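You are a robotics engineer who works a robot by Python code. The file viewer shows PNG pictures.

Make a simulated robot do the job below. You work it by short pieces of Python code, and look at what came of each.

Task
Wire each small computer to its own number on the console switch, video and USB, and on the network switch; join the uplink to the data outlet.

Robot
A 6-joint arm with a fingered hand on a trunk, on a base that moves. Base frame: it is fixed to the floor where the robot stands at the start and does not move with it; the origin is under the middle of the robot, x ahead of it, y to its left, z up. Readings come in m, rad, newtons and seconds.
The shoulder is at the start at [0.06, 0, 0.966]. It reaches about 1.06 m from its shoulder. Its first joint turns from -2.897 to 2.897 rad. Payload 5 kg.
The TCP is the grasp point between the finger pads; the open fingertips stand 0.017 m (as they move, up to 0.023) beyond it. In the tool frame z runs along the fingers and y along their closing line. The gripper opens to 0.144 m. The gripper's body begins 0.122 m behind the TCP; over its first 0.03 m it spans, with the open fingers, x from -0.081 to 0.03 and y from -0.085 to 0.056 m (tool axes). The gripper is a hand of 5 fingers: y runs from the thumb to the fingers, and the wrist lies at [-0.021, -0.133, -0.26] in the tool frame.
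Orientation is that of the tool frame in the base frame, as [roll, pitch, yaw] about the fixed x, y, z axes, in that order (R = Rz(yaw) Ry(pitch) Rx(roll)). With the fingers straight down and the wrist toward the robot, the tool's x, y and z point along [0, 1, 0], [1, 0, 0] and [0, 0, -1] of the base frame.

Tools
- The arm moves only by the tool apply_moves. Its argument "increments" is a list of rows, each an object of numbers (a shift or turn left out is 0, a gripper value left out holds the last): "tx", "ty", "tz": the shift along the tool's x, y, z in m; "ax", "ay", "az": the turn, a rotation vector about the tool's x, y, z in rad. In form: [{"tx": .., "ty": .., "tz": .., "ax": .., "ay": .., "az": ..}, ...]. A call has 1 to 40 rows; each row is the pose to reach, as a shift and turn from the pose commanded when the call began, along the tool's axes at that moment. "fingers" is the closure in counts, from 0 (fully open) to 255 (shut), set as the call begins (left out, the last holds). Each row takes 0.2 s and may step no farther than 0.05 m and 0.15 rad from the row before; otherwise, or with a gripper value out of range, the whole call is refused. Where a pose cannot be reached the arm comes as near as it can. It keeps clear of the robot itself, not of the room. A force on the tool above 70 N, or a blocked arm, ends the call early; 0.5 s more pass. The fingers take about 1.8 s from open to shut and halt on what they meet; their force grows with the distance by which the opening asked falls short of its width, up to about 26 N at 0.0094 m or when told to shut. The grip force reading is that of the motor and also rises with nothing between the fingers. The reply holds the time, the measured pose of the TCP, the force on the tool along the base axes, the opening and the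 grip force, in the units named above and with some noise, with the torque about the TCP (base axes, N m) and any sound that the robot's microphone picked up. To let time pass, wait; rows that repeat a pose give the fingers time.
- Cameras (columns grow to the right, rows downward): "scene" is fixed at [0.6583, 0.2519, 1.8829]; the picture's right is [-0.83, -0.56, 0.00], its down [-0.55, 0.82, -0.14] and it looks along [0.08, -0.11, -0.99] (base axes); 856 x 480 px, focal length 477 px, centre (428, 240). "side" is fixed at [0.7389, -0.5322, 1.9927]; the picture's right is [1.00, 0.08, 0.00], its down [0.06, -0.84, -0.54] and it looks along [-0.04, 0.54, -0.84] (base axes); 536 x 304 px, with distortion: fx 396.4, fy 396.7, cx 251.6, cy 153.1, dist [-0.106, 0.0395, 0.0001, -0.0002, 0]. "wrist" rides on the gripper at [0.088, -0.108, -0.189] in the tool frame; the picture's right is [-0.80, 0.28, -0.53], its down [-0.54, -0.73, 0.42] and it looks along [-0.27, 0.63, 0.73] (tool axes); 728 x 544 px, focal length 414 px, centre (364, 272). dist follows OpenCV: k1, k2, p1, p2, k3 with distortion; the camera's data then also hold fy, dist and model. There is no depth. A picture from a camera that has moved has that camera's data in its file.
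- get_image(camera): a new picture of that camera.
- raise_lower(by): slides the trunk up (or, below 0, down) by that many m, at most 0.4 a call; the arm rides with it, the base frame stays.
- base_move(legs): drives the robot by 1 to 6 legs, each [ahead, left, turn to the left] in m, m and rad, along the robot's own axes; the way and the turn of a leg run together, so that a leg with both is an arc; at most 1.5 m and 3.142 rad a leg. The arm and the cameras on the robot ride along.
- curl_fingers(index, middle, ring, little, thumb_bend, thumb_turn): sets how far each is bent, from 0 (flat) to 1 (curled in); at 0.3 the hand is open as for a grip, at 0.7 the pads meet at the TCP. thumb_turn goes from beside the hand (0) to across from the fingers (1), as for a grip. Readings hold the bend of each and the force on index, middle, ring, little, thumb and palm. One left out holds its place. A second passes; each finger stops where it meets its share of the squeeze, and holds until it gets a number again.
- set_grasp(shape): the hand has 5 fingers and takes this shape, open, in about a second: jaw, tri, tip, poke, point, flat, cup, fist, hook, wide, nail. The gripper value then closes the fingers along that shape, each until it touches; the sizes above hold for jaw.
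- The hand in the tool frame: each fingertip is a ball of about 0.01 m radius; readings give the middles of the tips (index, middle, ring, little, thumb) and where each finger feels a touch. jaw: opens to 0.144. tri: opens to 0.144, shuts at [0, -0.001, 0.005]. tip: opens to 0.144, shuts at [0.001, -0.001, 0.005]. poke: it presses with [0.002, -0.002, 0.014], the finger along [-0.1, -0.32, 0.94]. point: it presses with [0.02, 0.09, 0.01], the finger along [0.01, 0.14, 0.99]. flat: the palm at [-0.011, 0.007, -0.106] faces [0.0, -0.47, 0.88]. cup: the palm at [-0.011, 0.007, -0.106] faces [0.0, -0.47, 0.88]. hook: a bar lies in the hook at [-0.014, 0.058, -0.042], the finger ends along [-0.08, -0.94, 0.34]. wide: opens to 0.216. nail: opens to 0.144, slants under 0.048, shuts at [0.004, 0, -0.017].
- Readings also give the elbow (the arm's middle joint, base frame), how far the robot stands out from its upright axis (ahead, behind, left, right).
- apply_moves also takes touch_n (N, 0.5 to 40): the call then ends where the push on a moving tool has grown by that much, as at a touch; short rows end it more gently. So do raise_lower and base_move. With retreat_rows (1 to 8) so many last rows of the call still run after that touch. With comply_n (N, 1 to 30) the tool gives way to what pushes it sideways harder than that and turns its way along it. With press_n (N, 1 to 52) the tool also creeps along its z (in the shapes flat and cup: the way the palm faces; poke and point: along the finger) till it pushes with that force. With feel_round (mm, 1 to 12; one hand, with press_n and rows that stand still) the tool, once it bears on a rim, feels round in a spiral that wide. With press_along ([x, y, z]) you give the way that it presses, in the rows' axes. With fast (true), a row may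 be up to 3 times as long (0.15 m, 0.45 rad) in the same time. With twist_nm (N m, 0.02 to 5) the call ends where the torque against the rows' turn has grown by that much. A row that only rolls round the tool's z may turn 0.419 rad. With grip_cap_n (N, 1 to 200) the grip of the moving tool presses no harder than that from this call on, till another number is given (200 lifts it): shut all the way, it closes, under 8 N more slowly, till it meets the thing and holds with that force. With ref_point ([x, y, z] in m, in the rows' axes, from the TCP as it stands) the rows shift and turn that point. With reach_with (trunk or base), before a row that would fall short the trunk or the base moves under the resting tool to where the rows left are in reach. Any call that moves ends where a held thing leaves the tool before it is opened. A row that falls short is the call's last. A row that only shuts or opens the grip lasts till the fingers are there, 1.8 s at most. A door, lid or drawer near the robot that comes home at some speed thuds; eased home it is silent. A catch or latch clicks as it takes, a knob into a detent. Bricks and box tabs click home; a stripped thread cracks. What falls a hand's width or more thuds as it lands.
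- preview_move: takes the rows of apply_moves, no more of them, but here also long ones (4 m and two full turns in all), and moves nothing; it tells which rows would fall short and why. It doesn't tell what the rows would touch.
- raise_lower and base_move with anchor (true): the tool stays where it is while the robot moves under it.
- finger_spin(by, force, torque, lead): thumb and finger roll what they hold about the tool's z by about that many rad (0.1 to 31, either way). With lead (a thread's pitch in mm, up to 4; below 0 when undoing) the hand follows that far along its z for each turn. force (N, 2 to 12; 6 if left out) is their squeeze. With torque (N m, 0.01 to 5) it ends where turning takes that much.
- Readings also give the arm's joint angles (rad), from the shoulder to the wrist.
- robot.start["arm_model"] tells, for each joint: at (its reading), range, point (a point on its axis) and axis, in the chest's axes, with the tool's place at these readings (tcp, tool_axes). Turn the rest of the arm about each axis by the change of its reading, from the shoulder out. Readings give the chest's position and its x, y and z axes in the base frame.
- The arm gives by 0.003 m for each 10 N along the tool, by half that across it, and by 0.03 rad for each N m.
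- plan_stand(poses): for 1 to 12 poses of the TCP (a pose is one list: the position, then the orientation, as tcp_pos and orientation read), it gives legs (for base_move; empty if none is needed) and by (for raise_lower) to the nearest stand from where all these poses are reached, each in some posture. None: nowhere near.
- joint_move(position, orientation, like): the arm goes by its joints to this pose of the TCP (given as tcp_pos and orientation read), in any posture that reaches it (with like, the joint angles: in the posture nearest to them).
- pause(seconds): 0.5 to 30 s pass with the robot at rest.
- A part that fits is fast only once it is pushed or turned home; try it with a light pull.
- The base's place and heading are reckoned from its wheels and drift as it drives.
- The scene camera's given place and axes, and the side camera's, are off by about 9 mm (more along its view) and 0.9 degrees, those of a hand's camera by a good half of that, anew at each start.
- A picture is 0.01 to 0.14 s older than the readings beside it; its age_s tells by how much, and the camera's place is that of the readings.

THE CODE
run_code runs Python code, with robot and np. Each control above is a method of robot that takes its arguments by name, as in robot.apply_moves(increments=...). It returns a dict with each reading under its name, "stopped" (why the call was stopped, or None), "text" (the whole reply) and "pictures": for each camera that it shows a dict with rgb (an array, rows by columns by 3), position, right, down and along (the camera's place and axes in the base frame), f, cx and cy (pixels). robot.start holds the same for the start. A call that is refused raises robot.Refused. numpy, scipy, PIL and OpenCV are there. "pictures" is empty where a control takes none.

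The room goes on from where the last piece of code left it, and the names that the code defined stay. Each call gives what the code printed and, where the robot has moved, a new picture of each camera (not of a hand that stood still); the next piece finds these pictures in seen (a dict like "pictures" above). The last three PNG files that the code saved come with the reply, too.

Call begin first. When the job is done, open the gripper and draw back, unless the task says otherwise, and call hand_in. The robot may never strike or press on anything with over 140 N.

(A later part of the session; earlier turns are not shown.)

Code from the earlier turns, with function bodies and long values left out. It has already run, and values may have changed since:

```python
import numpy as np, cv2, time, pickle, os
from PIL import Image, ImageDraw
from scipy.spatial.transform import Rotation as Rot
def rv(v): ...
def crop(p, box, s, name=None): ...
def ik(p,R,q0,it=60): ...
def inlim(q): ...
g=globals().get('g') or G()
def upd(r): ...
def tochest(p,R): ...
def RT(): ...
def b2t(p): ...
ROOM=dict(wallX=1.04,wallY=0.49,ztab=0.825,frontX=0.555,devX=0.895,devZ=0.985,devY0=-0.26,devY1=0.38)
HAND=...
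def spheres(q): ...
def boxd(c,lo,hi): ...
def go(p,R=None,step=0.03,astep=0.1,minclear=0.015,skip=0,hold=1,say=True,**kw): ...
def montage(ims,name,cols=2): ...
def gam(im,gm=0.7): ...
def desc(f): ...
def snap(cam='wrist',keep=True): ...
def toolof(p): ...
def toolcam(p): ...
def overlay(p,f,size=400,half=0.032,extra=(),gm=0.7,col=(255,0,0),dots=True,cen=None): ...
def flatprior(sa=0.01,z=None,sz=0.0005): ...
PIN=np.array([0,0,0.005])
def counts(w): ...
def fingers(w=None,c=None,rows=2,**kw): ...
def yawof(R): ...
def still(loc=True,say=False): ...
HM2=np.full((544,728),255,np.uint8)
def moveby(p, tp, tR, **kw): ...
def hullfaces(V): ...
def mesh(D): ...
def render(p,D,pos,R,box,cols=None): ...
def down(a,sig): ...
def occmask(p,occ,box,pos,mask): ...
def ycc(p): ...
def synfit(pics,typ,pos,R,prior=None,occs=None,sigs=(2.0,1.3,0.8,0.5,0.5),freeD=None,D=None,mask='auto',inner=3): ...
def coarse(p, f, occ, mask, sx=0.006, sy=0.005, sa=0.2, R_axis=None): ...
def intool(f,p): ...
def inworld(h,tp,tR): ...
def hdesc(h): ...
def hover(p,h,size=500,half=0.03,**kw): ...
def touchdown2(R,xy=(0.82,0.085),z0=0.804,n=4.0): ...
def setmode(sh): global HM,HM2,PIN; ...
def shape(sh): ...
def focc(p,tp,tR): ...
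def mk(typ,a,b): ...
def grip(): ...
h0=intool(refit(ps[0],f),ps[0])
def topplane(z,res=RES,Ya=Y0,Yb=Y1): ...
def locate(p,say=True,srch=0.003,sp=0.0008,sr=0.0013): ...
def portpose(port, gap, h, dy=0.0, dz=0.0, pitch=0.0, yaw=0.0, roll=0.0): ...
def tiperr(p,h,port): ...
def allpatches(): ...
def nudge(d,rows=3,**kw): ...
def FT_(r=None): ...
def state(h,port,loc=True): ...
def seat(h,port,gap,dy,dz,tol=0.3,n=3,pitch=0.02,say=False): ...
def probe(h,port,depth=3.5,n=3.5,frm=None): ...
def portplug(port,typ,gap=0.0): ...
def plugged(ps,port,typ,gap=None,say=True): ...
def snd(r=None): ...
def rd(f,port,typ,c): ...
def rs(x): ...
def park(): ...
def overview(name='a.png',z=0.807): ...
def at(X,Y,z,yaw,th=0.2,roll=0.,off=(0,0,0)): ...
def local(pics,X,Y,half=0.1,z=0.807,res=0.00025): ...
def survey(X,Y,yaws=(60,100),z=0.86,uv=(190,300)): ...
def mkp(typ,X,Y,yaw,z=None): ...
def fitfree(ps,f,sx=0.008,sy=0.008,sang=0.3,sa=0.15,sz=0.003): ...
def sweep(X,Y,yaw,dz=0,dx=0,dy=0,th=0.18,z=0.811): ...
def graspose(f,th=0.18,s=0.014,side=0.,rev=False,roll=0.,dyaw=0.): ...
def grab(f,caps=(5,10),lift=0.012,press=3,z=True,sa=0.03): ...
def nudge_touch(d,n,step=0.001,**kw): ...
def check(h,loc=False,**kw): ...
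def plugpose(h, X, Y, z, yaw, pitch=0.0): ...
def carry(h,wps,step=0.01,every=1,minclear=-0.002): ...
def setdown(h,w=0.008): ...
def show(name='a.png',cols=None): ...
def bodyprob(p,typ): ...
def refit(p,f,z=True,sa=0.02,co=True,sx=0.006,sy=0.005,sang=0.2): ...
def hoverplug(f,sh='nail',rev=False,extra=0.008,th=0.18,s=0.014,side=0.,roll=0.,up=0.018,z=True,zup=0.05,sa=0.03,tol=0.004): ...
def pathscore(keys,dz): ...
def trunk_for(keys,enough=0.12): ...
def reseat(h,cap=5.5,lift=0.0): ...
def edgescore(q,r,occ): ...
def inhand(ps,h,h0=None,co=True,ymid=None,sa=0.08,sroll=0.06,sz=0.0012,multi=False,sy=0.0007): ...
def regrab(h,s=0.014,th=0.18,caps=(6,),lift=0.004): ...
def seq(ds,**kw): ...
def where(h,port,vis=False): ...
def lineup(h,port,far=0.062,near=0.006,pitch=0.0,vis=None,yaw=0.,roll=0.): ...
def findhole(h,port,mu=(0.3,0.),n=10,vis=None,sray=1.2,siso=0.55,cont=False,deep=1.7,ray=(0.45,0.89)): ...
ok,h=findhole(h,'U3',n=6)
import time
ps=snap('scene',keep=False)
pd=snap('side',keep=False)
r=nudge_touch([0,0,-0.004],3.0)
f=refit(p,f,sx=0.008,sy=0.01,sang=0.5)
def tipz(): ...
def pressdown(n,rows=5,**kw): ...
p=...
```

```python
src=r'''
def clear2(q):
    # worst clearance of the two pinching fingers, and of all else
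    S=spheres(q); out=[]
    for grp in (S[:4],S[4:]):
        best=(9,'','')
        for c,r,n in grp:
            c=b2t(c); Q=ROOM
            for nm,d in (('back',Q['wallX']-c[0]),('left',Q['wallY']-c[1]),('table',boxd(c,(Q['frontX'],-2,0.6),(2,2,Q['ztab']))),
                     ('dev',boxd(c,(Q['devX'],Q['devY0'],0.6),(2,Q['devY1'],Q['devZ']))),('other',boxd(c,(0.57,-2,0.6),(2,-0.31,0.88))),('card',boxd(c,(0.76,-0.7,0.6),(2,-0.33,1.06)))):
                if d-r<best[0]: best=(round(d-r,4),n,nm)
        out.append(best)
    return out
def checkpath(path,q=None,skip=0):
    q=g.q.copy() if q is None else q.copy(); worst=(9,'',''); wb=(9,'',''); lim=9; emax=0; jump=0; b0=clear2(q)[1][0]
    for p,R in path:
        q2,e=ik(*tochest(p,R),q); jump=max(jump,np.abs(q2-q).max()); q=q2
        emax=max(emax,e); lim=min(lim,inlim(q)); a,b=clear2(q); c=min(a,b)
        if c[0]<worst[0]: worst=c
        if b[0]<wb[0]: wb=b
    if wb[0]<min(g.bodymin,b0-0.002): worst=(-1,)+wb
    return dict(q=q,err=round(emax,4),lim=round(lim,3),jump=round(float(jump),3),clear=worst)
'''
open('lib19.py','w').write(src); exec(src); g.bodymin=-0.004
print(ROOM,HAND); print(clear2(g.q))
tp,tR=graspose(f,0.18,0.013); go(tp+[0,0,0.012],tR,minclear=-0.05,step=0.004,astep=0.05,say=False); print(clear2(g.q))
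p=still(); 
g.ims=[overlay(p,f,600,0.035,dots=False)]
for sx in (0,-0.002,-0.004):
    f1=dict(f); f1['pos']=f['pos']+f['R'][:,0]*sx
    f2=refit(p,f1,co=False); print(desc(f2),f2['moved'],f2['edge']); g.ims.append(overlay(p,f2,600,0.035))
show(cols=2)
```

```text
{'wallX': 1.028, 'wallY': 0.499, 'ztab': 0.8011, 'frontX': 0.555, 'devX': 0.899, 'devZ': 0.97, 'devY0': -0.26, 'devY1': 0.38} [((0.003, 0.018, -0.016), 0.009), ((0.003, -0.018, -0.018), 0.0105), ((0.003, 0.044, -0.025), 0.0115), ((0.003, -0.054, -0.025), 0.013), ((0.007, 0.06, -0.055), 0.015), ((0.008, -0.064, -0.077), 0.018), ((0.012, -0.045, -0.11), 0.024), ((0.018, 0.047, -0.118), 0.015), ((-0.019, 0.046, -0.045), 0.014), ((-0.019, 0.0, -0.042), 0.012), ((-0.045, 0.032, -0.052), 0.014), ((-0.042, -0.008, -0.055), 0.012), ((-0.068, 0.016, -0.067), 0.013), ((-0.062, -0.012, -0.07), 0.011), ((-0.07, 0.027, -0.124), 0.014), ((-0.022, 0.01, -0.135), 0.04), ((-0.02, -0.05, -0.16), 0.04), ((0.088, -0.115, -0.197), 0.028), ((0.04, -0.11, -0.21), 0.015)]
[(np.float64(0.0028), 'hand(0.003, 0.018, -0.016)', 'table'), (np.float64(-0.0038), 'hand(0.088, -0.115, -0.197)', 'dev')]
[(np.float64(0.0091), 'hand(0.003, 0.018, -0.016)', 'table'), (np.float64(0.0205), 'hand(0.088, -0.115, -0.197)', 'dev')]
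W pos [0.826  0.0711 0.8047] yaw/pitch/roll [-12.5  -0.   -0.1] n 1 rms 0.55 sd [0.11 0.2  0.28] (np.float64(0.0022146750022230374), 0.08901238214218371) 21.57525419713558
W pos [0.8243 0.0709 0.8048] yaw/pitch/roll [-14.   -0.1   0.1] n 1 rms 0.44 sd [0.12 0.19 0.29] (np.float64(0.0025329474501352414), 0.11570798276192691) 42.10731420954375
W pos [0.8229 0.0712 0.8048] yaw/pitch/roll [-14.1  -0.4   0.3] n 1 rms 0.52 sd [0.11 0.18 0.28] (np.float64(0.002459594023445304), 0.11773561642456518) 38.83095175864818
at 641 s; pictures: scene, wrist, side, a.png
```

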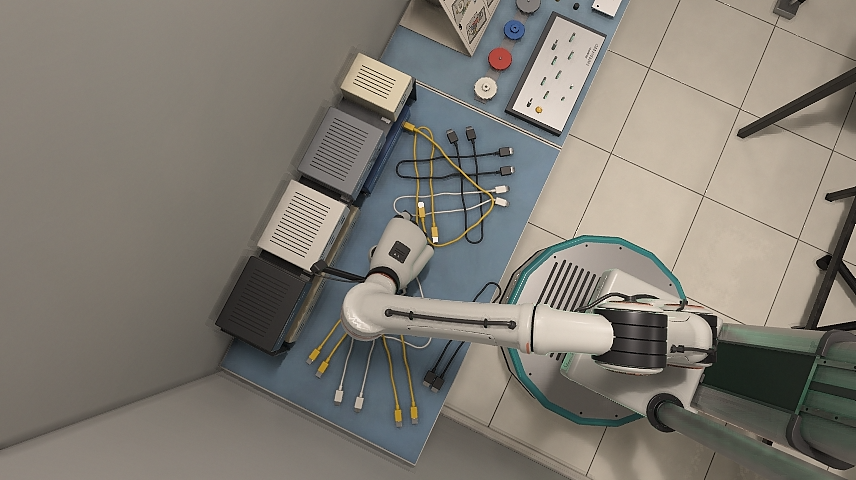

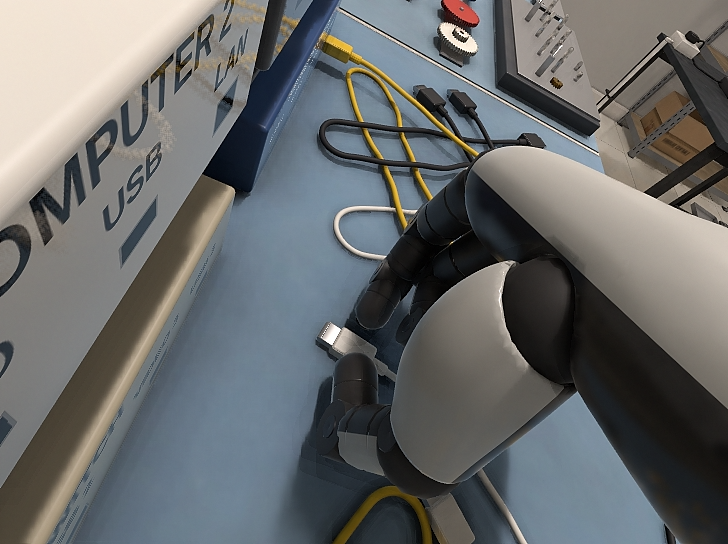

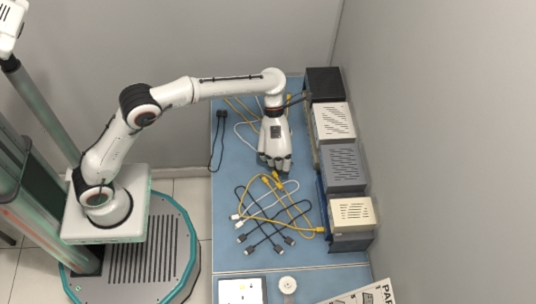

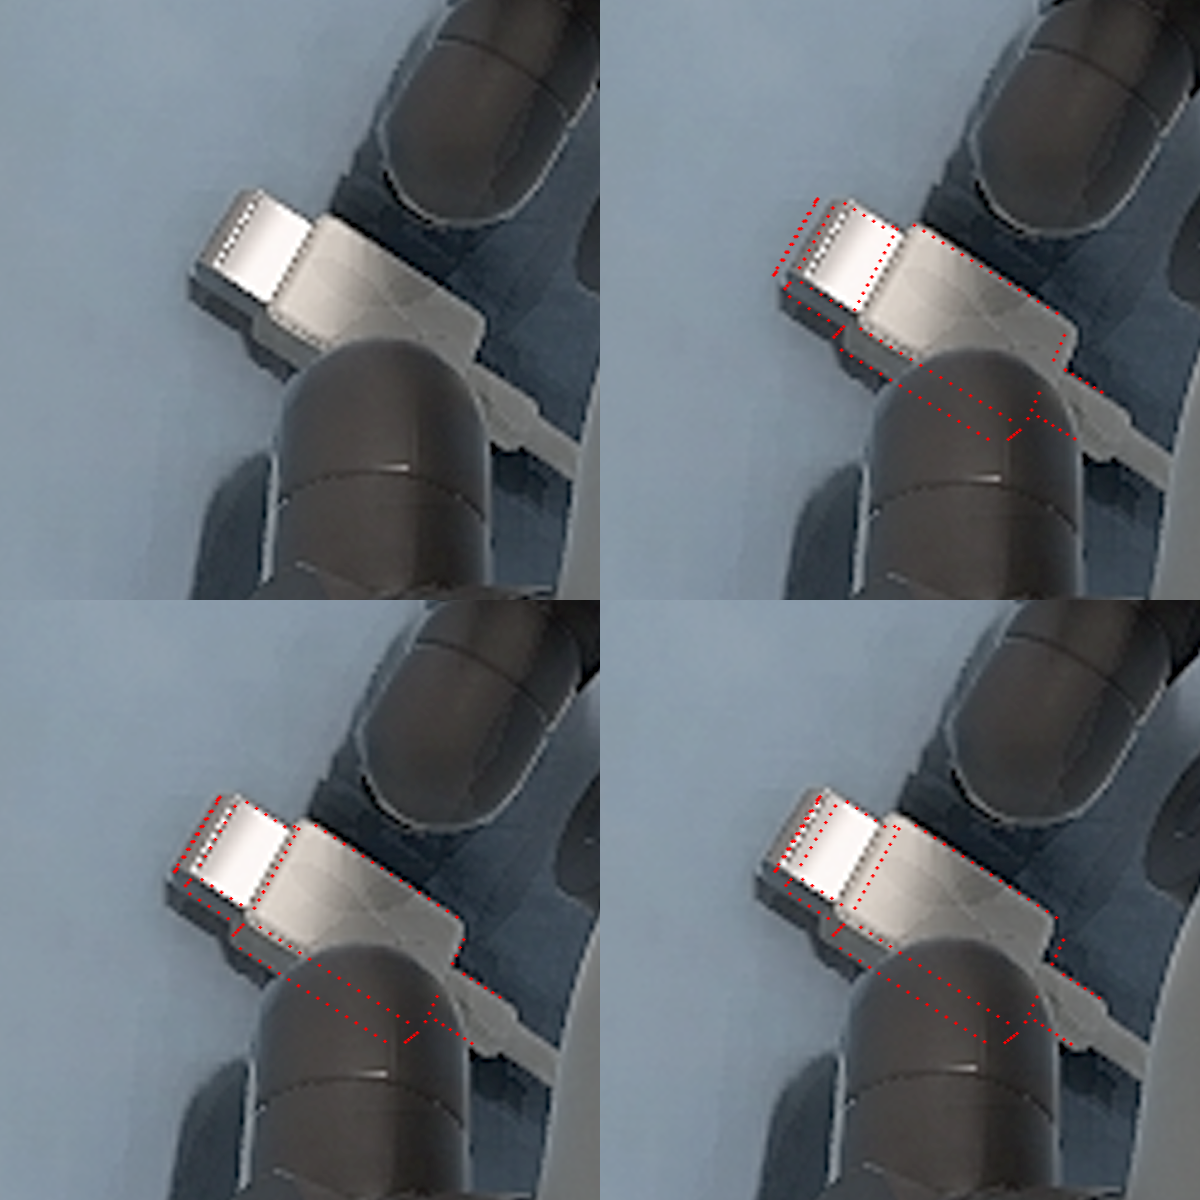

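```python
src=r'''
def refit(p,f,z=True,sa=0.02,co=True,sx=0.006,sy=0.005,sang=0.2):
    ps=p if isinstance(p,list) else [p]; occs=[focc(q,*toolof(q)) for q in ps]; f=dict(f); f['D']=g.DIM[f['typ']]
    pr=flatprior(sa,(ROOM['ztab']+g.DIM[f['typ']][2]/2) if z is True else z,0.0003)
    starts=[(f['pos'],f['R'])]
    if co:
        c=coarse(ps[0],f,occs[0],HM2,sx,sy,sang)
        if np.linalg.norm(c[0]-f['pos'])>0.0012 or Rot.from_matrix(c[1].T@f['R']).magnitude()>0.06: starts.append(c)
    def one(pos,R,sigs):
        r=synfit(ps,f['typ'],pos,R,prior=pr,occs=occs,sigs=sigs); r['edge']=sum(edgescore(q,r,o) for q,o in zip(ps,occs))/len(ps); r['q']=r['edge']-60*r['rms']; return r
    r=max([one(pos,R,(1.5,1.0,0.6,0.5)) for pos,R in starts],key=lambda a:a['q'])
    for it in range(3):
        c=max([one(r['pos']+r['R'][:,0]*d,r['R'],(0.8,0.5)) for d in (-0.0015,0.0015)],key=lambda a:a['q'])
        if c['q']<=r['q']+0.5: break
        r=c
    r['moved']=(np.linalg.norm((r['pos']-f['pos'])[:2]),Rot.from_matrix(r['R'].T@f['R']).magnitude()); return r
def tipz():
    r=g.r; T=np.array(r['fingertips']); out=[(g.p+g.R@T[i])[2]-ROOM['ztab'] for i in (0,4)]
    tc=[None if (r['touch'] is None or r['touch'][i] is None) else np.array(r['touch'][i])-T[i] for i in (0,4)]
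    return 't %.1f ballz %s touch-tip %s ff %s %s F %s w %s'%(r['time'],(np.array(out)*1000).round(1),[None if t is None else (t*1000).round(1).tolist() for t in tc],r['finger forces'][0],r['finger forces'][4],FT_().round(1),r['width'])
def pressdown(n,rows=5,**kw):
    return upd(robot.apply_moves(increments=[{}]*rows,press_n=n,press_along=[float(a) for a in g.R.T@np.array([0,0,-1.])],**kw))
'''
open('lib19.py','a').write(src); exec(src)
t0=time.time(); f=refit(p,f); print(desc(f),f['edge'],time.time()-t0); g.ims=[overlay(p,f,500,0.03)]
tp,tR=graspose(f,0.15,0.013); moveby(p,tp+[0,0,0.004],tR,minclear=-0.05,step=0.004,astep=0.05,say=False)
p=still(); f=refit(p,f); h0=intool(f,p); h0.pop('h0',None); print('open',hdesc(h0),tipz()); g.ims.append(hover(p,h0))
for c in (4,8,14):
    fingers(c=255,rows=3,grip_cap_n=c); print(c,tipz())
p=snap(); g.ims.append(hover(p,h0))
nudge([0,0,0.004]); print(tipz())
for k in range(4):
    upd(robot.pause(seconds=2.5)); print(tipz())
p=snap(); g.ims.append(hover(p,h0)); show()
```

```text
W pos [0.824  0.0708 0.8047] yaw/pitch/roll [-14.2  -0.3   0.6] n 1 rms 0.44 sd [0.1  0.18 0.28] 47.41911551797699 10.85544466972351
Traceback (most recent call last):
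  File "code87", line 27, in <module>
    p=still(); f=refit(p,f); h0=intool(f,p); h0.pop('h0',None); print('open',hdesc(h0),tipz()); g.ims.append(hover(p,h0))
                                                                                       ~~~~^^
KeyError: 'touch'
at 643 s; pictures: scene, wrist, side
```

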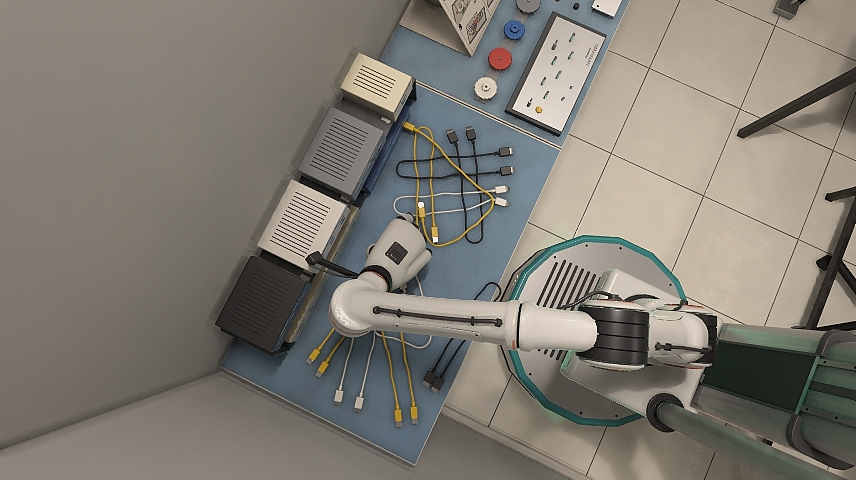

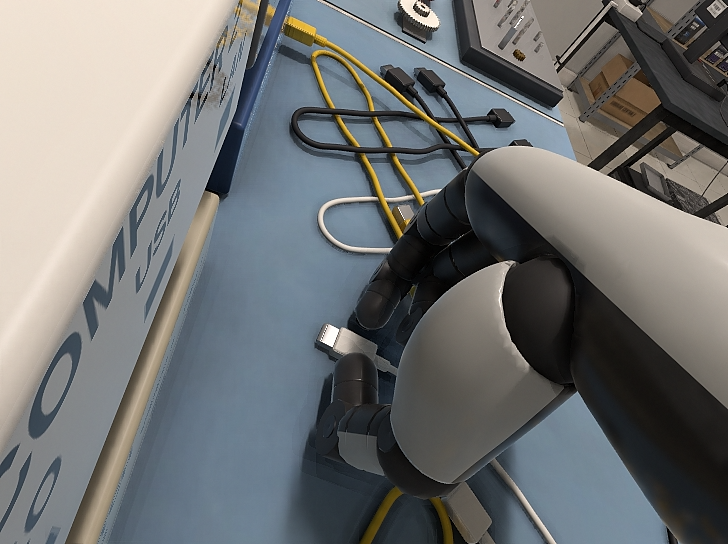

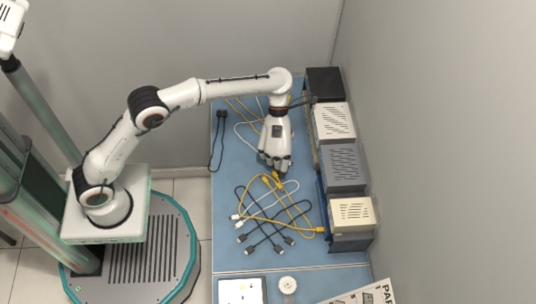

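```python
src=r'''
def tipz():
    r=g.r; T=np.array(r['fingertips']); out=[(g.p+g.R@T[i])[2]-ROOM['ztab'] for i in (0,4)]; t=r.get('touch')
    tc=[None if (t is None or t[i] is None) else np.array(t[i])-T[i] for i in (0,4)]
    return 't %.1f ballz %s touch-tip %s ff %s %s F %s w %s'%(r['time'],(np.array(out)*1000).round(1),[None if t is None else (t*1000).round(1).tolist() for t in tc],r['finger forces'][0],r['finger forces'][4],FT_().round(1),r['width'])
'''
open('lib19.py','a').write(src); exec(src)
print('open',hdesc(h0),tipz()); g.ims=[hover(p,h0)]
for c in (4,8,14):
    fingers(c=255,rows=3,grip_cap_n=c); print(c,tipz())
p=snap(); g.ims.append(hover(p,h0))
nudge([0,0,0.004]); print(tipz()); p=snap(); g.ims.append(hover(p,h0))
for k in range(4):
    upd(robot.pause(seconds=2.5)); print(tipz())
p=snap(); g.ims.append(hover(p,h0)); show()
```

```text
open W tilt 9.9 yaw 0.9 roll 0.5 pinch(mm) [-13.3  -0.7  10.7] tip [23.6 -0.4 -2.6] rms 0.38 sd [0.13 0.17 0.27 0.77 0.87 0.6 ] t 642.5 ballz [13.1 15.3] touch-tip [None, None] ff 0.0 0.1 F [ 0.1 -0.2  0. ] w 0.0191
4 t 644.0 ballz [12.7 15.9] touch-tip [[-5.6, -7.8, 6.5], [-5.1, 9.0, 11.4]] ff 3.5 3.7 F [-0.1  0.3  0.8] w 0.0084
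8 t 644.8 ballz [12.7 15.9] touch-tip [[-4.2, -6.8, 7.2], [-5.3, 8.8, 11.2]] ff 7.3 7.7 F [0.3 0.2 1. ] w 0.0083
14 t 645.5 ballz [13.5 15.2] touch-tip [[-6.7, -7.5, 8.4], [-4.5, 8.0, 10.4]] ff 12.0 12.8 F [-0.2  0.3  0.9] w 0.0078
t 646.2 ballz [15.4 17.1] touch-tip [[-6.2, -7.1, 8.1], [-4.7, 8.7, 11.9]] ff 12.1 12.0 F [ 0. -0. -0.] w 0.0071
t 648.7 ballz [15.4 17.1] touch-tip [[-6.6, -7.2, 8.2], [-4.8, 8.2, 10.8]] ff 12.0 12.1 F [-0.1 -0.  -0.1] w 0.0071
t 651.2 ballz [15.4 17.1] touch-tip [[-6.3, -7.4, 7.5], [-4.9, 8.4, 11.1]] ff 12.1 12.1 F [-0.1  0.2  0. ] w 0.0071
t 653.7 ballz [15.4 17.1] touch-tip [[-5.9, -7.5, 8.0], [-5.0, 8.5, 10.8]] ff 12.1 12.1 F [ 0.  -0.  -0.1] w 0.0071
t 656.2 ballz [15.4 17. ] touch-tip [[-6.6, -6.9, 6.9], [-6.0, 7.4, 11.2]] ff 12.2 12.3 F [-0.   0.  -0.1] w 0.0071
at 656 s; pictures: scene, wrist, side, a.png
```

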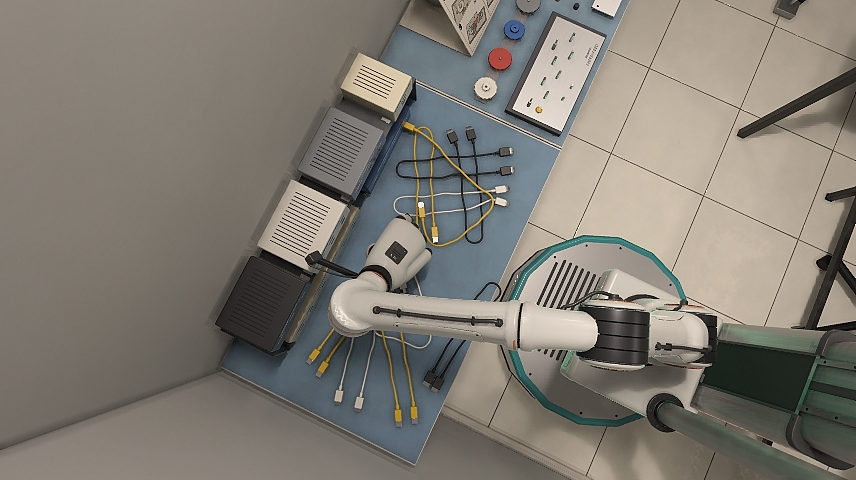

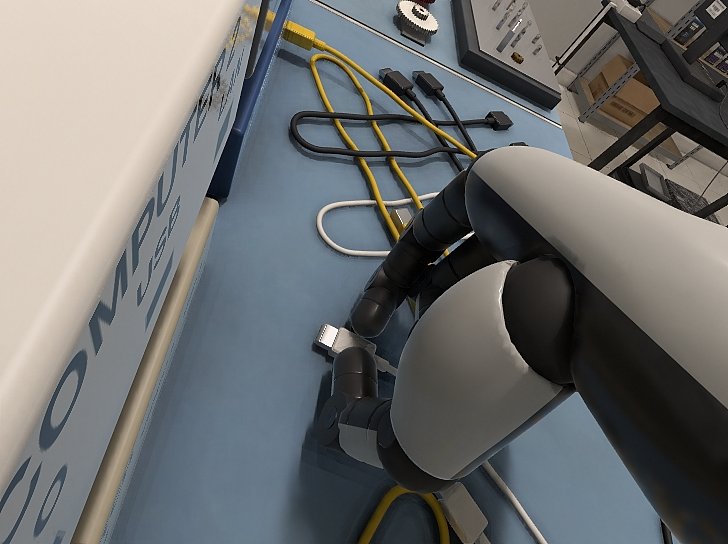

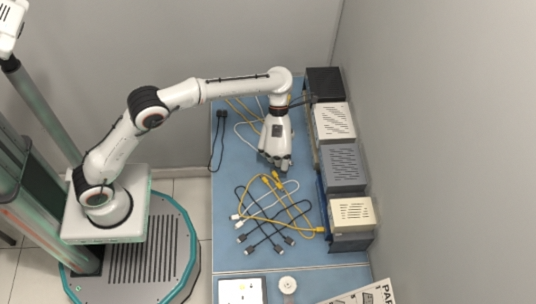

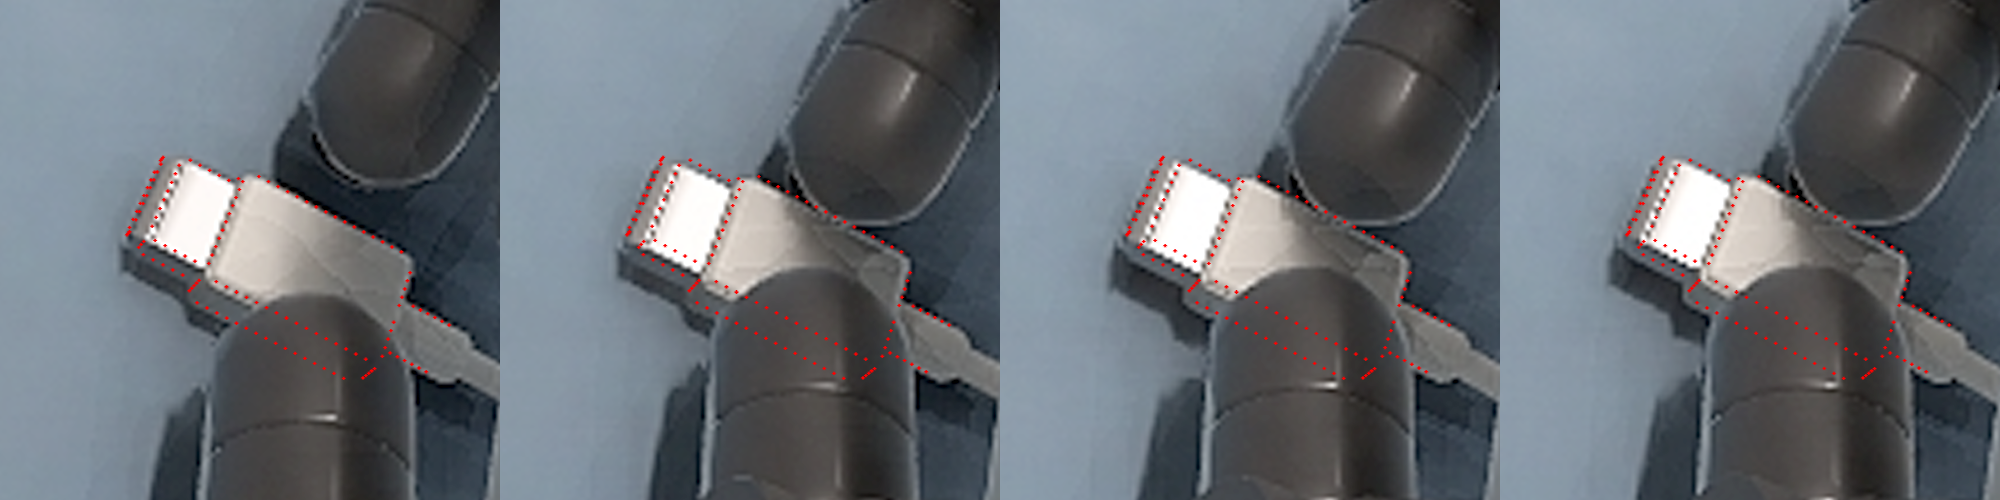

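```python
g.ims=[]
h=dict(h0); h['h0']=h0
h=check(h,sz=0.0005); 
go(g.p+[0,0,0.010],step=0.003,minclear=-0.02,say=False); h=check(h,sz=0.0005); print(tipz())
go(*portpose('U3',0.062,h),step=0.006,astep=0.04,minclear=-0.005,say=False); h=check(h,loc=True,sz=0.0005); print(tipz())
p=g.lastp; print('far',*[x.round(1) for x in tiperr(p,h,'U3')],p.get('loc'))
show()
```

```text
held  W tilt 9.8 yaw 0.4 roll 1.6 pinch(mm) [-12.9  -0.7  11. ] tip [23.1 -0.9 -2.5] rms 0.51 sd [0.2  0.24 0.37 1.1  1.06 0.68] ff 12.2 12.2 w 0.0071
held  W tilt 9.3 yaw 0.3 roll 1.6 pinch(mm) [-12.8  -0.8  11. ] tip [23.2 -0.9 -2.7] rms 0.52 sd [0.2  0.25 0.4  1.18 1.04 0.69] ff 12.2 12.2 w 0.0071
t 658.3 ballz [26.3 27.9] touch-tip [[-6.4, -6.5, 7.6], [-6.6, 7.8, 10.7]] ff 12.2 12.2 F [ 0.4 -0.1  0.4] w 0.0071
held  W tilt 14.6 yaw -6.1 roll 3.6 pinch(mm) [-14.2  -0.5  10.8] tip [22.9 -3.7 -0.8] rms 0.36 sd [0.23 0.31 0.45 2.03 1.32 0.79] ff 11.1 10.3 w 0.0059
t 660.7 ballz [25.3 29.7] touch-tip [[-6.1, -4.2, 7.8], [-5.5, 9.4, 11.0]] ff 11.1 10.3 F [-0.2 -0.1  0. ] w 0.0059
far [-64.2   3.8  -3.1] [6.3 5.5 2.8] (12, 1.17, array([-0.7, -1. , -0.2,  0.5, -0.3,  0.5]))
at 661 s; pictures: scene, wrist, side, a.png
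```

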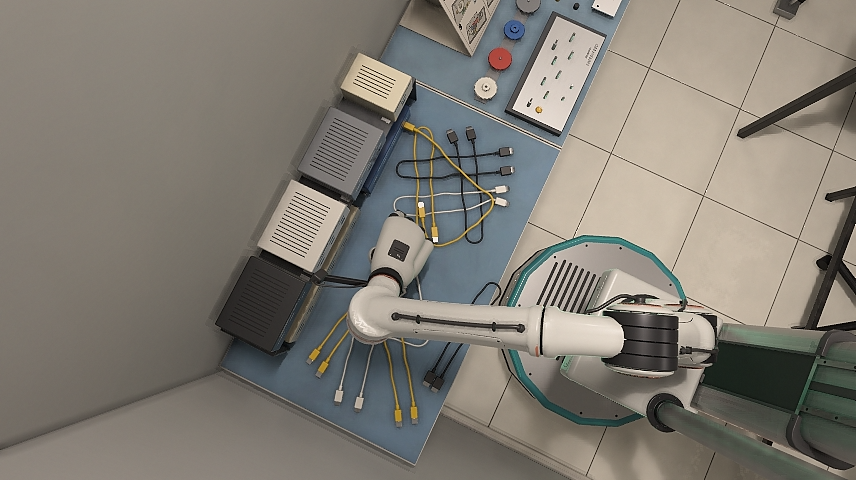

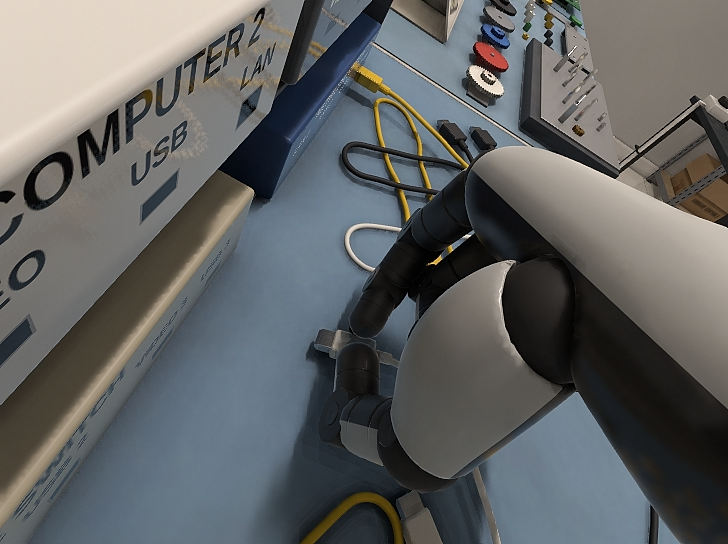

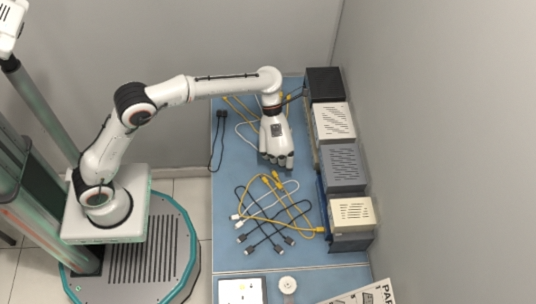

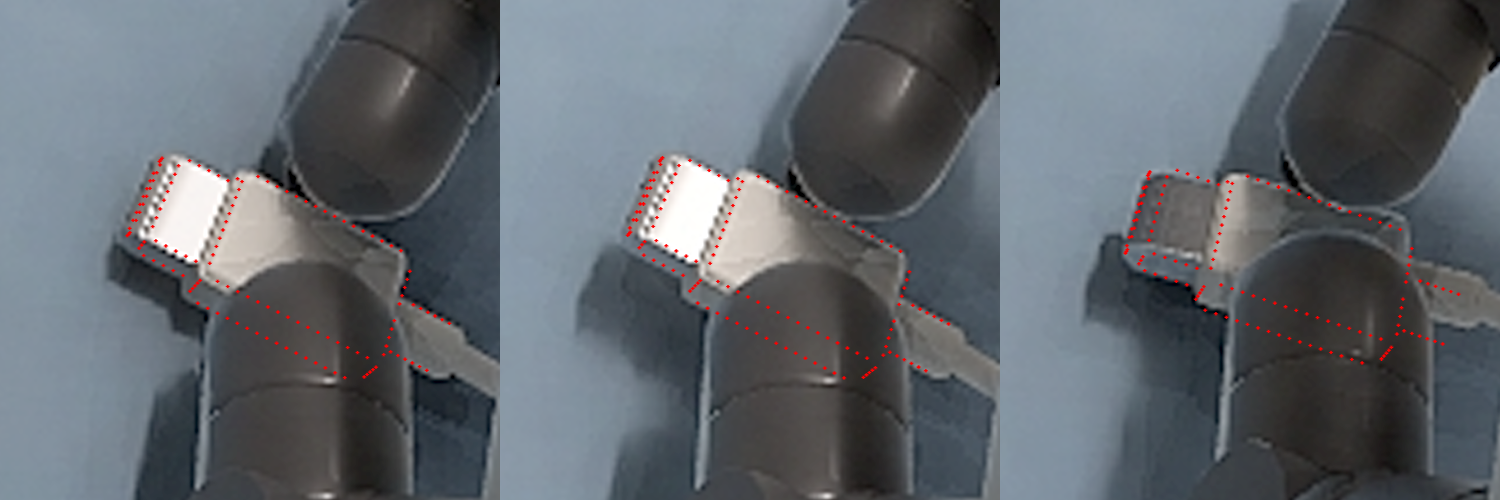

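```python
g.ims=[]
for k in range(3):
    upd(robot.pause(seconds=0.7)); print(tipz(),g.r['fingertips'][0],g.r['fingertips'][4])
p=still(); q=toolcam(p); occ=focc(p,np.zeros(3),np.eye(3)); res=[]
pc=np.array([-0.019,0,0]); cw=h0['pos']+h0['R']@pc
def prl(pn,Rn): return np.r_[(pn+Rn@pc-cw)/0.002,Rot.from_matrix(h0['R'].T@Rn).as_rotvec()/0.4]
for w in ([0,0.3,0],[0.3,0,0.1],[-0.3,0,0.1],[0,0,0.2],[0.3,0.3,0],[-0.3,0.3,0]):
    Rn=h0['R']@rv(w); r=synfit([q],'W',cw-Rn@pc,Rn,prior=prl,occs=[occ],sigs=(1.5,1.3,0.8,0.8,0.5,0.5)); r['edge']=edgescore(q,r,occ); res.append(r); print(w,hdesc(r),round(r['edge'],1))
res.sort(key=lambda r:-r['edge'])
g.ims=[hover(p,res[0],dots=False,half=0.04)]+[hover(p,r,half=0.04) for r in res[:3]]; show()
```

```text
t 661.7 ballz [26.5 27.6] touch-tip [None, None] ff 0.0 0.0 F [ 0.2  0.2 -0.4] w 0.0 [0.0045, 0.0082, -0.015] [0.0036, -0.0101, -0.0167]
t 662.4 ballz [28.3 28.8] touch-tip [None, None] ff 0.0 0.1 F [-0.2  0.2 -0.1] w 0.0 [0.0053, 0.0063, -0.0165] [0.0034, -0.0085, -0.0177]
t 663.1 ballz [28.2 28.7] touch-tip [None, None] ff 0.0 0.0 F [-0.  -0.4  0.3] w 0.0 [0.0053, 0.0063, -0.0165] [0.0034, -0.0085, -0.0177]
[0, 0.3, 0] W tilt 30.6 yaw 10.4 roll 18.7 pinch(mm) [-18.    2.2  12.4] tip [20.2  2.9  7.5] rms 0.37 sd [0.6  0.85 1.36 2.19 2.83 2.08] 10.5
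[0.3, 0, 0.1] W tilt 3.7 yaw -1.8 roll 39.0 pinch(mm) [-11.2   4.7   9.3] tip [22.8 -2.8 -5.5] rms 0.43 sd [0.48 0.7  1.15 1.8  1.84 2.09] 8.4
[-0.3, 0, 0.1] W tilt 0.6 yaw -9.6 roll 2.5 pinch(mm) [-12.1  -1.5  10. ] tip [23.8 -5.5 -6.9] rms 0.45 sd [0.3  0.52 0.79 3.22 2.69 1.45] 5.8
[0, 0, 0.2] W tilt -2.1 yaw -11.6 roll 22.0 pinch(mm) [-10.3   1.7   9.5] tip [22.2 -5.9 -8.2] rms 0.35 sd [0.54 0.73 1.14 2.51 2.5  1.96] 8.7
[0.3, 0.3, 0] W tilt 39.1 yaw 7.4 roll 33.0 pinch(mm) [-20.4   5.1  10.6] tip [18.8  2.2 10.6] rms 0.25 sd [0.55 0.82 1.26 1.77 1.98 2.28] 9.9
[-0.3, 0.3, 0] W tilt 29.5 yaw 11.3 roll 1.6 pinch(mm) [-17.6  -2.3  12.8] tip [20.3  2.6  7.3] rms 0.42 sd [0.45 0.71 1.05 3.28 3.24 1.58] 8.8
at 664 s; pictures: scene, wrist, side, a.png
```

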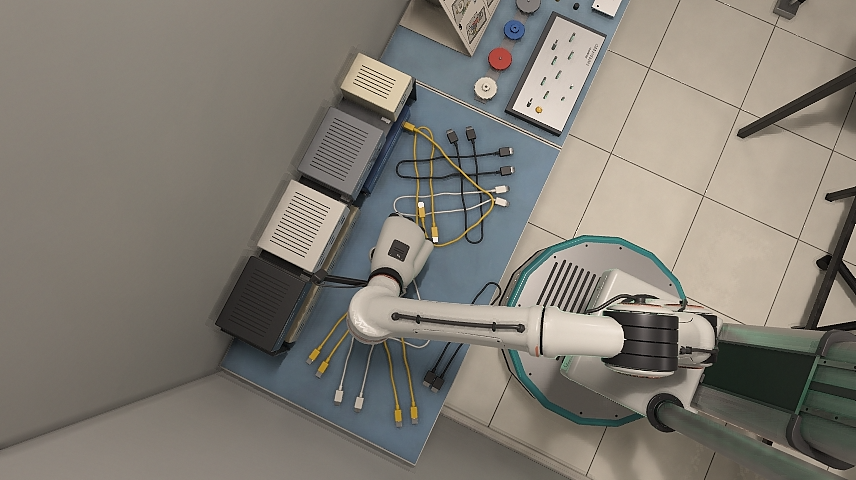

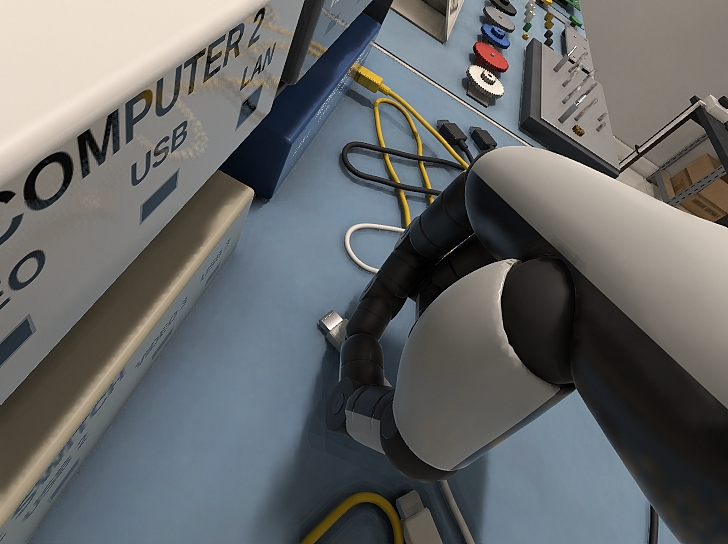

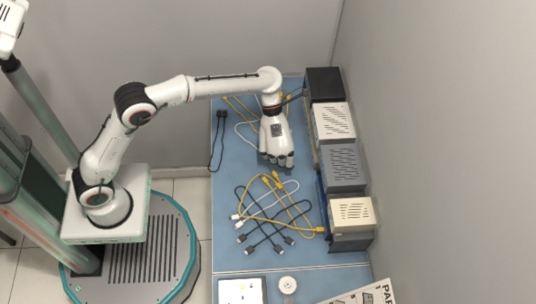

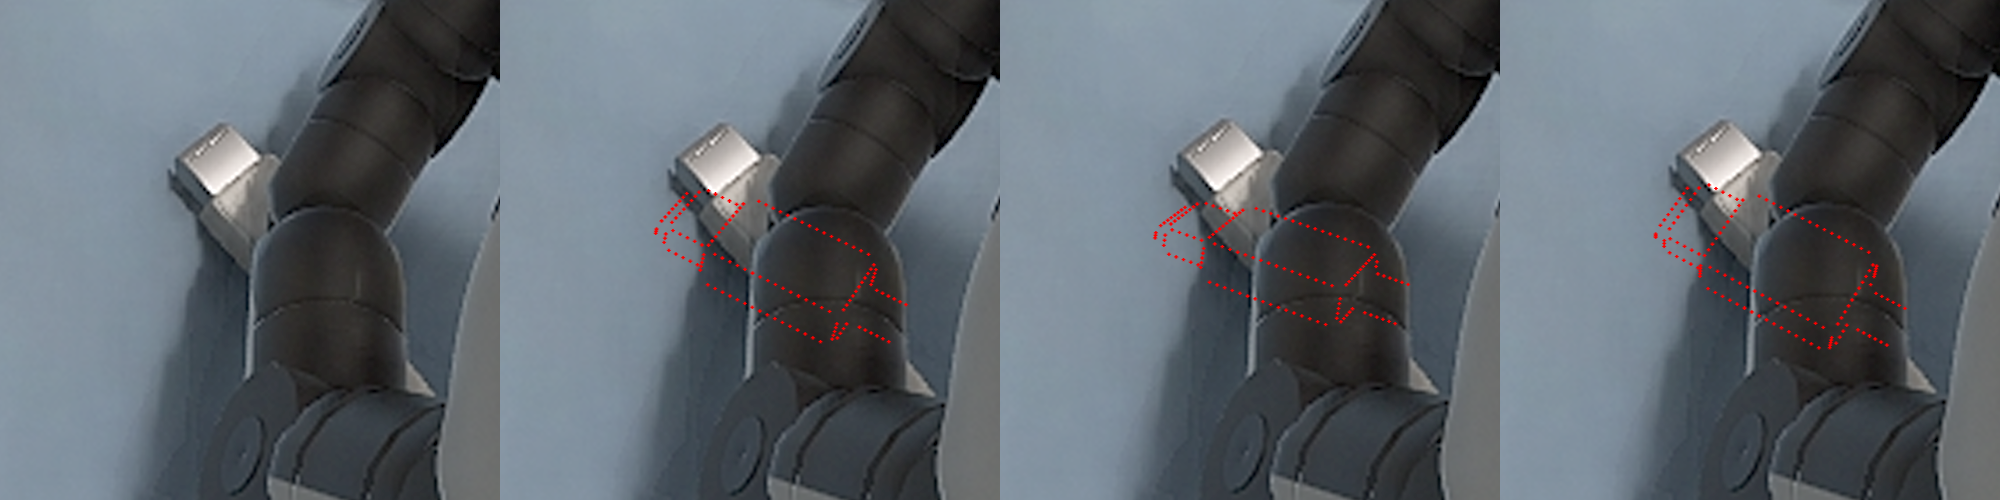

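```python
g.ims=[]
fingers(0.025,rows=3,grip_cap_n=200)
tp,tR=at(0.812,0.078,0.832,-20,th=0.42); go(tp,tR,minclear=0.0,step=0.006,astep=0.05,say=False)
p=still(); print(p.get('loc'))
f=mkp('W',0.828,0.074,-22); f=refit(p,f,sx=0.01,sy=0.01,sang=0.4); print(desc(f),f['edge'])
g.ims=[overlay(p,f,600,0.045)]; show()
```

```text
(12, 1.34, array([ 0.3,  0.2, -0.1,  0.2, -0.6, -0.2]))
W pos [0.8265 0.0598 0.8047] yaw/pitch/roll [-24.2  -0.5   0.3] n 1 rms 0.41 sd [0.11 0.18 0.28] 63.321454394499234
at 668 s; pictures: scene, wrist, side, a.png
```

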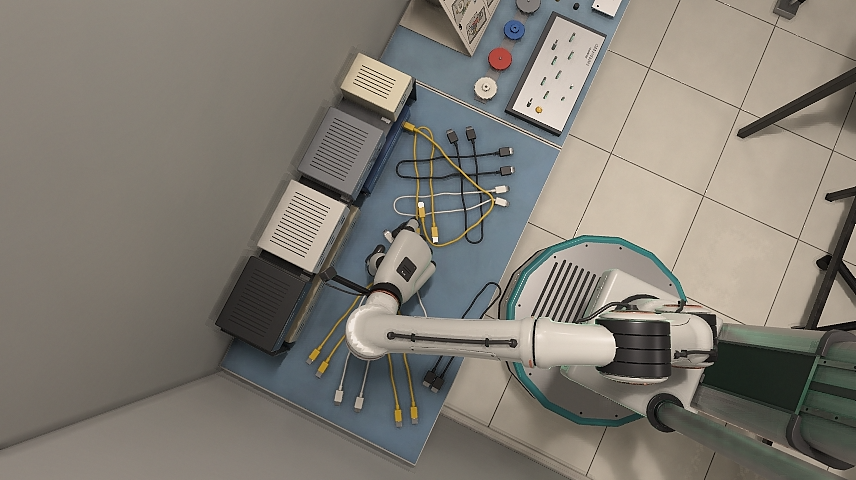

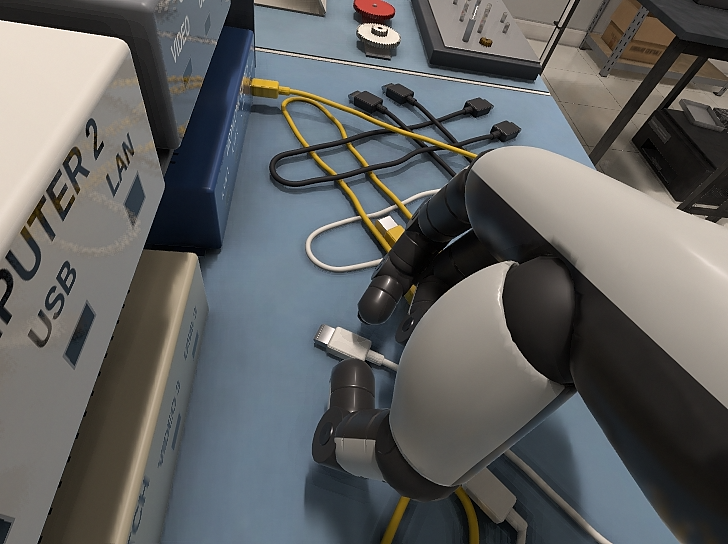

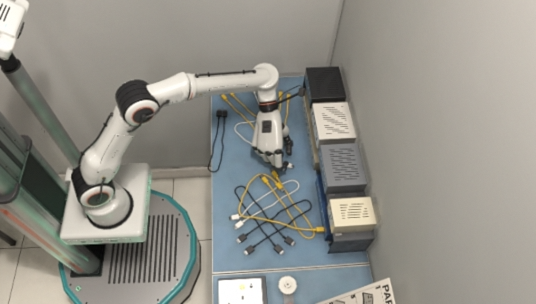

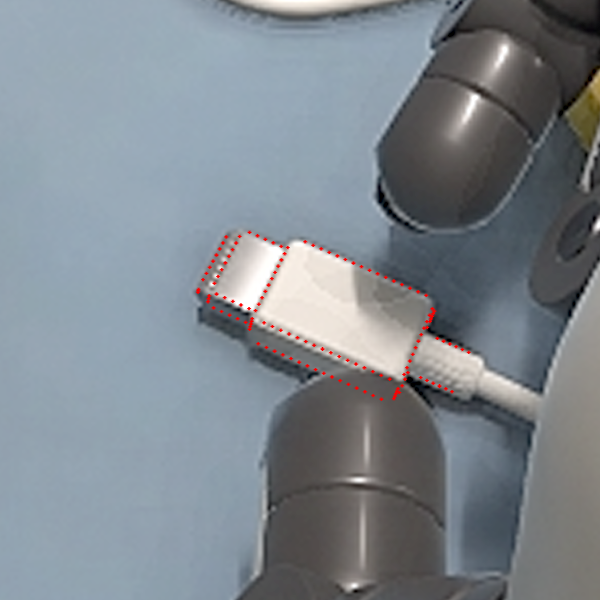

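```python
src=r'''
def grab(f,caps=(6,),lift=0.010,press=3,z=True,sa=0.03,up=0.0):
    g.pinh=0.0094+0.0022*(g.gp['th']-0.18)
    tp,tR=graspose(f,**g.gp); a,A=toolof(g.hp); dp=tp-a; dR=A.T@tR; P0=g.p.copy(); R1=g.R@dR
    go(P0+dp*[1,1,0],R1,minclear=-0.02,step=0.005,say=False,hold=0); go(P0+dp+[0,0,0.005],R1,minclear=-0.02,step=0.005,say=False)
    r=nudge_touch([0,0,-0.010],3.5)
    pressdown(press,4); p=snap(); print('down',tipz(),g.r['finger forces'])
    dz=(ROOM['ztab']+g.pinh)-(toolof(p)[0]+toolof(p)[1]@PIN)[2]; print('height fix %.4f'%dz)
    if abs(dz)<0.002: p['position']=p['position']+[0,0,dz*0.5]
    f0=refit(p,f,z=z,sa=sa); h0=intool(f0,p); h0.pop('h0',None); print('open ',hdesc(h0)); g.ims.append(hover(p,h0))
    if abs(dz)>0.003: print('NOT DOWN'); return None
    pressdown(press,5,fingers=255,grip_cap_n=caps[0])
    for c in caps[1:]: fingers(c=255,rows=3,grip_cap_n=c)
    p=snap(); h=inhand(p,h0,h0,sz=0.0004); print('shut ',hdesc(h),'\n',tipz()); g.ims.append(hover(p,h)); h['h0']=dict(h); h['h0'].pop('h0')
    if lift:
        go(g.p+[0,0,lift],step=0.004,minclear=-0.05,say=False); h=check(h); print(tipz())
    return h
'''
open('lib20.py','w').write(src); exec(src)
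g.ims=[]; g.hp=p; g.gp=dict(th=0.42,s=0.013,side=0,rev=False,roll=0)
h=grab(f,caps=(6,),lift=0.008)
for k in range(3):
    upd(robot.pause(seconds=2)); print(tipz())
h=check(h); show()
```

```text
down t 672.9 ballz [10.4 12.4] touch-tip [[-6.0, -7.3, 8.7], [-5.9, 5.8, 10.5]] ff 2.2 0.9 F [-0.1 -0.2  2.8] w 0.0252 [2.2, 0.0, 0.1, 0.0, 0.9, 0.1]
height fix -0.0013
open  W tilt 23.7 yaw -0.6 roll 1.7 pinch(mm) [-14.4  -0.4   7.2] tip [21.9 -0.9 -1. ] rms 0.28 sd [0.09 0.16 0.26 0.57 0.98 0.6 ]
shut  W tilt 23.6 yaw -1.3 roll 1.6 pinch(mm) [-14.5  -0.6   7.3] tip [22.  -1.3 -0.9] rms 0.33 sd [0.19 0.25 0.36 0.93 1.19 0.77] 
 t 674.4 ballz [ 9.1 10.9] touch-tip [[-2.2, -7.8, 2.6], [-2.3, 6.9, 4.8]] ff 4.4 4.1 F [-0.3  0.5  2.7] w 0.0105
held  W tilt 23.4 yaw -1.3 roll 0.8 pinch(mm) [-14.3  -1.1   7.4] tip [21.8 -1.7 -0.9] rms 0.34 sd [0.22 0.29 0.44 1.08 1.33 0.8 ] ff 2.5 2.5 w 0.0106
t 675.9 ballz [16.3 18.3] touch-tip [[0.3, -8.5, 2.0], [-1.1, 7.2, 4.6]] ff 2.5 2.5 F [ 0.1  0.  -0.2] w 0.0106
t 677.9 ballz [16.2 18.2] touch-tip [[-0.4, -8.3, 2.7], [-1.4, 9.4, 5.3]] ff 2.5 2.4 F [-0.1 -0.   0. ] w 0.0106
t 679.9 ballz [16.2 18.2] touch-tip [[-0.8, -8.4, 2.1], [-1.6, 8.8, 5.2]] ff 2.5 2.5 F [ 0.1  0.2 -0.1] w 0.0106
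t 681.9 ballz [16.2 18.2] touch-tip [[-1.0, -8.7, 2.0], [-1.0, 8.2, 4.6]] ff 2.4 2.4 F [-0.1 -0.1 -0.1] w 0.0106
held  W tilt 23.1 yaw -1.4 roll 0.8 pinch(mm) [-14.3  -1.1   7.4] tip [21.9 -1.8 -1. ] rms 0.33 sd [0.22 0.3  0.46 1.04 1.3  0.8 ] ff 2.4 2.4 w 0.0106
at 682 s; pictures: scene, wrist, side, a.png
```

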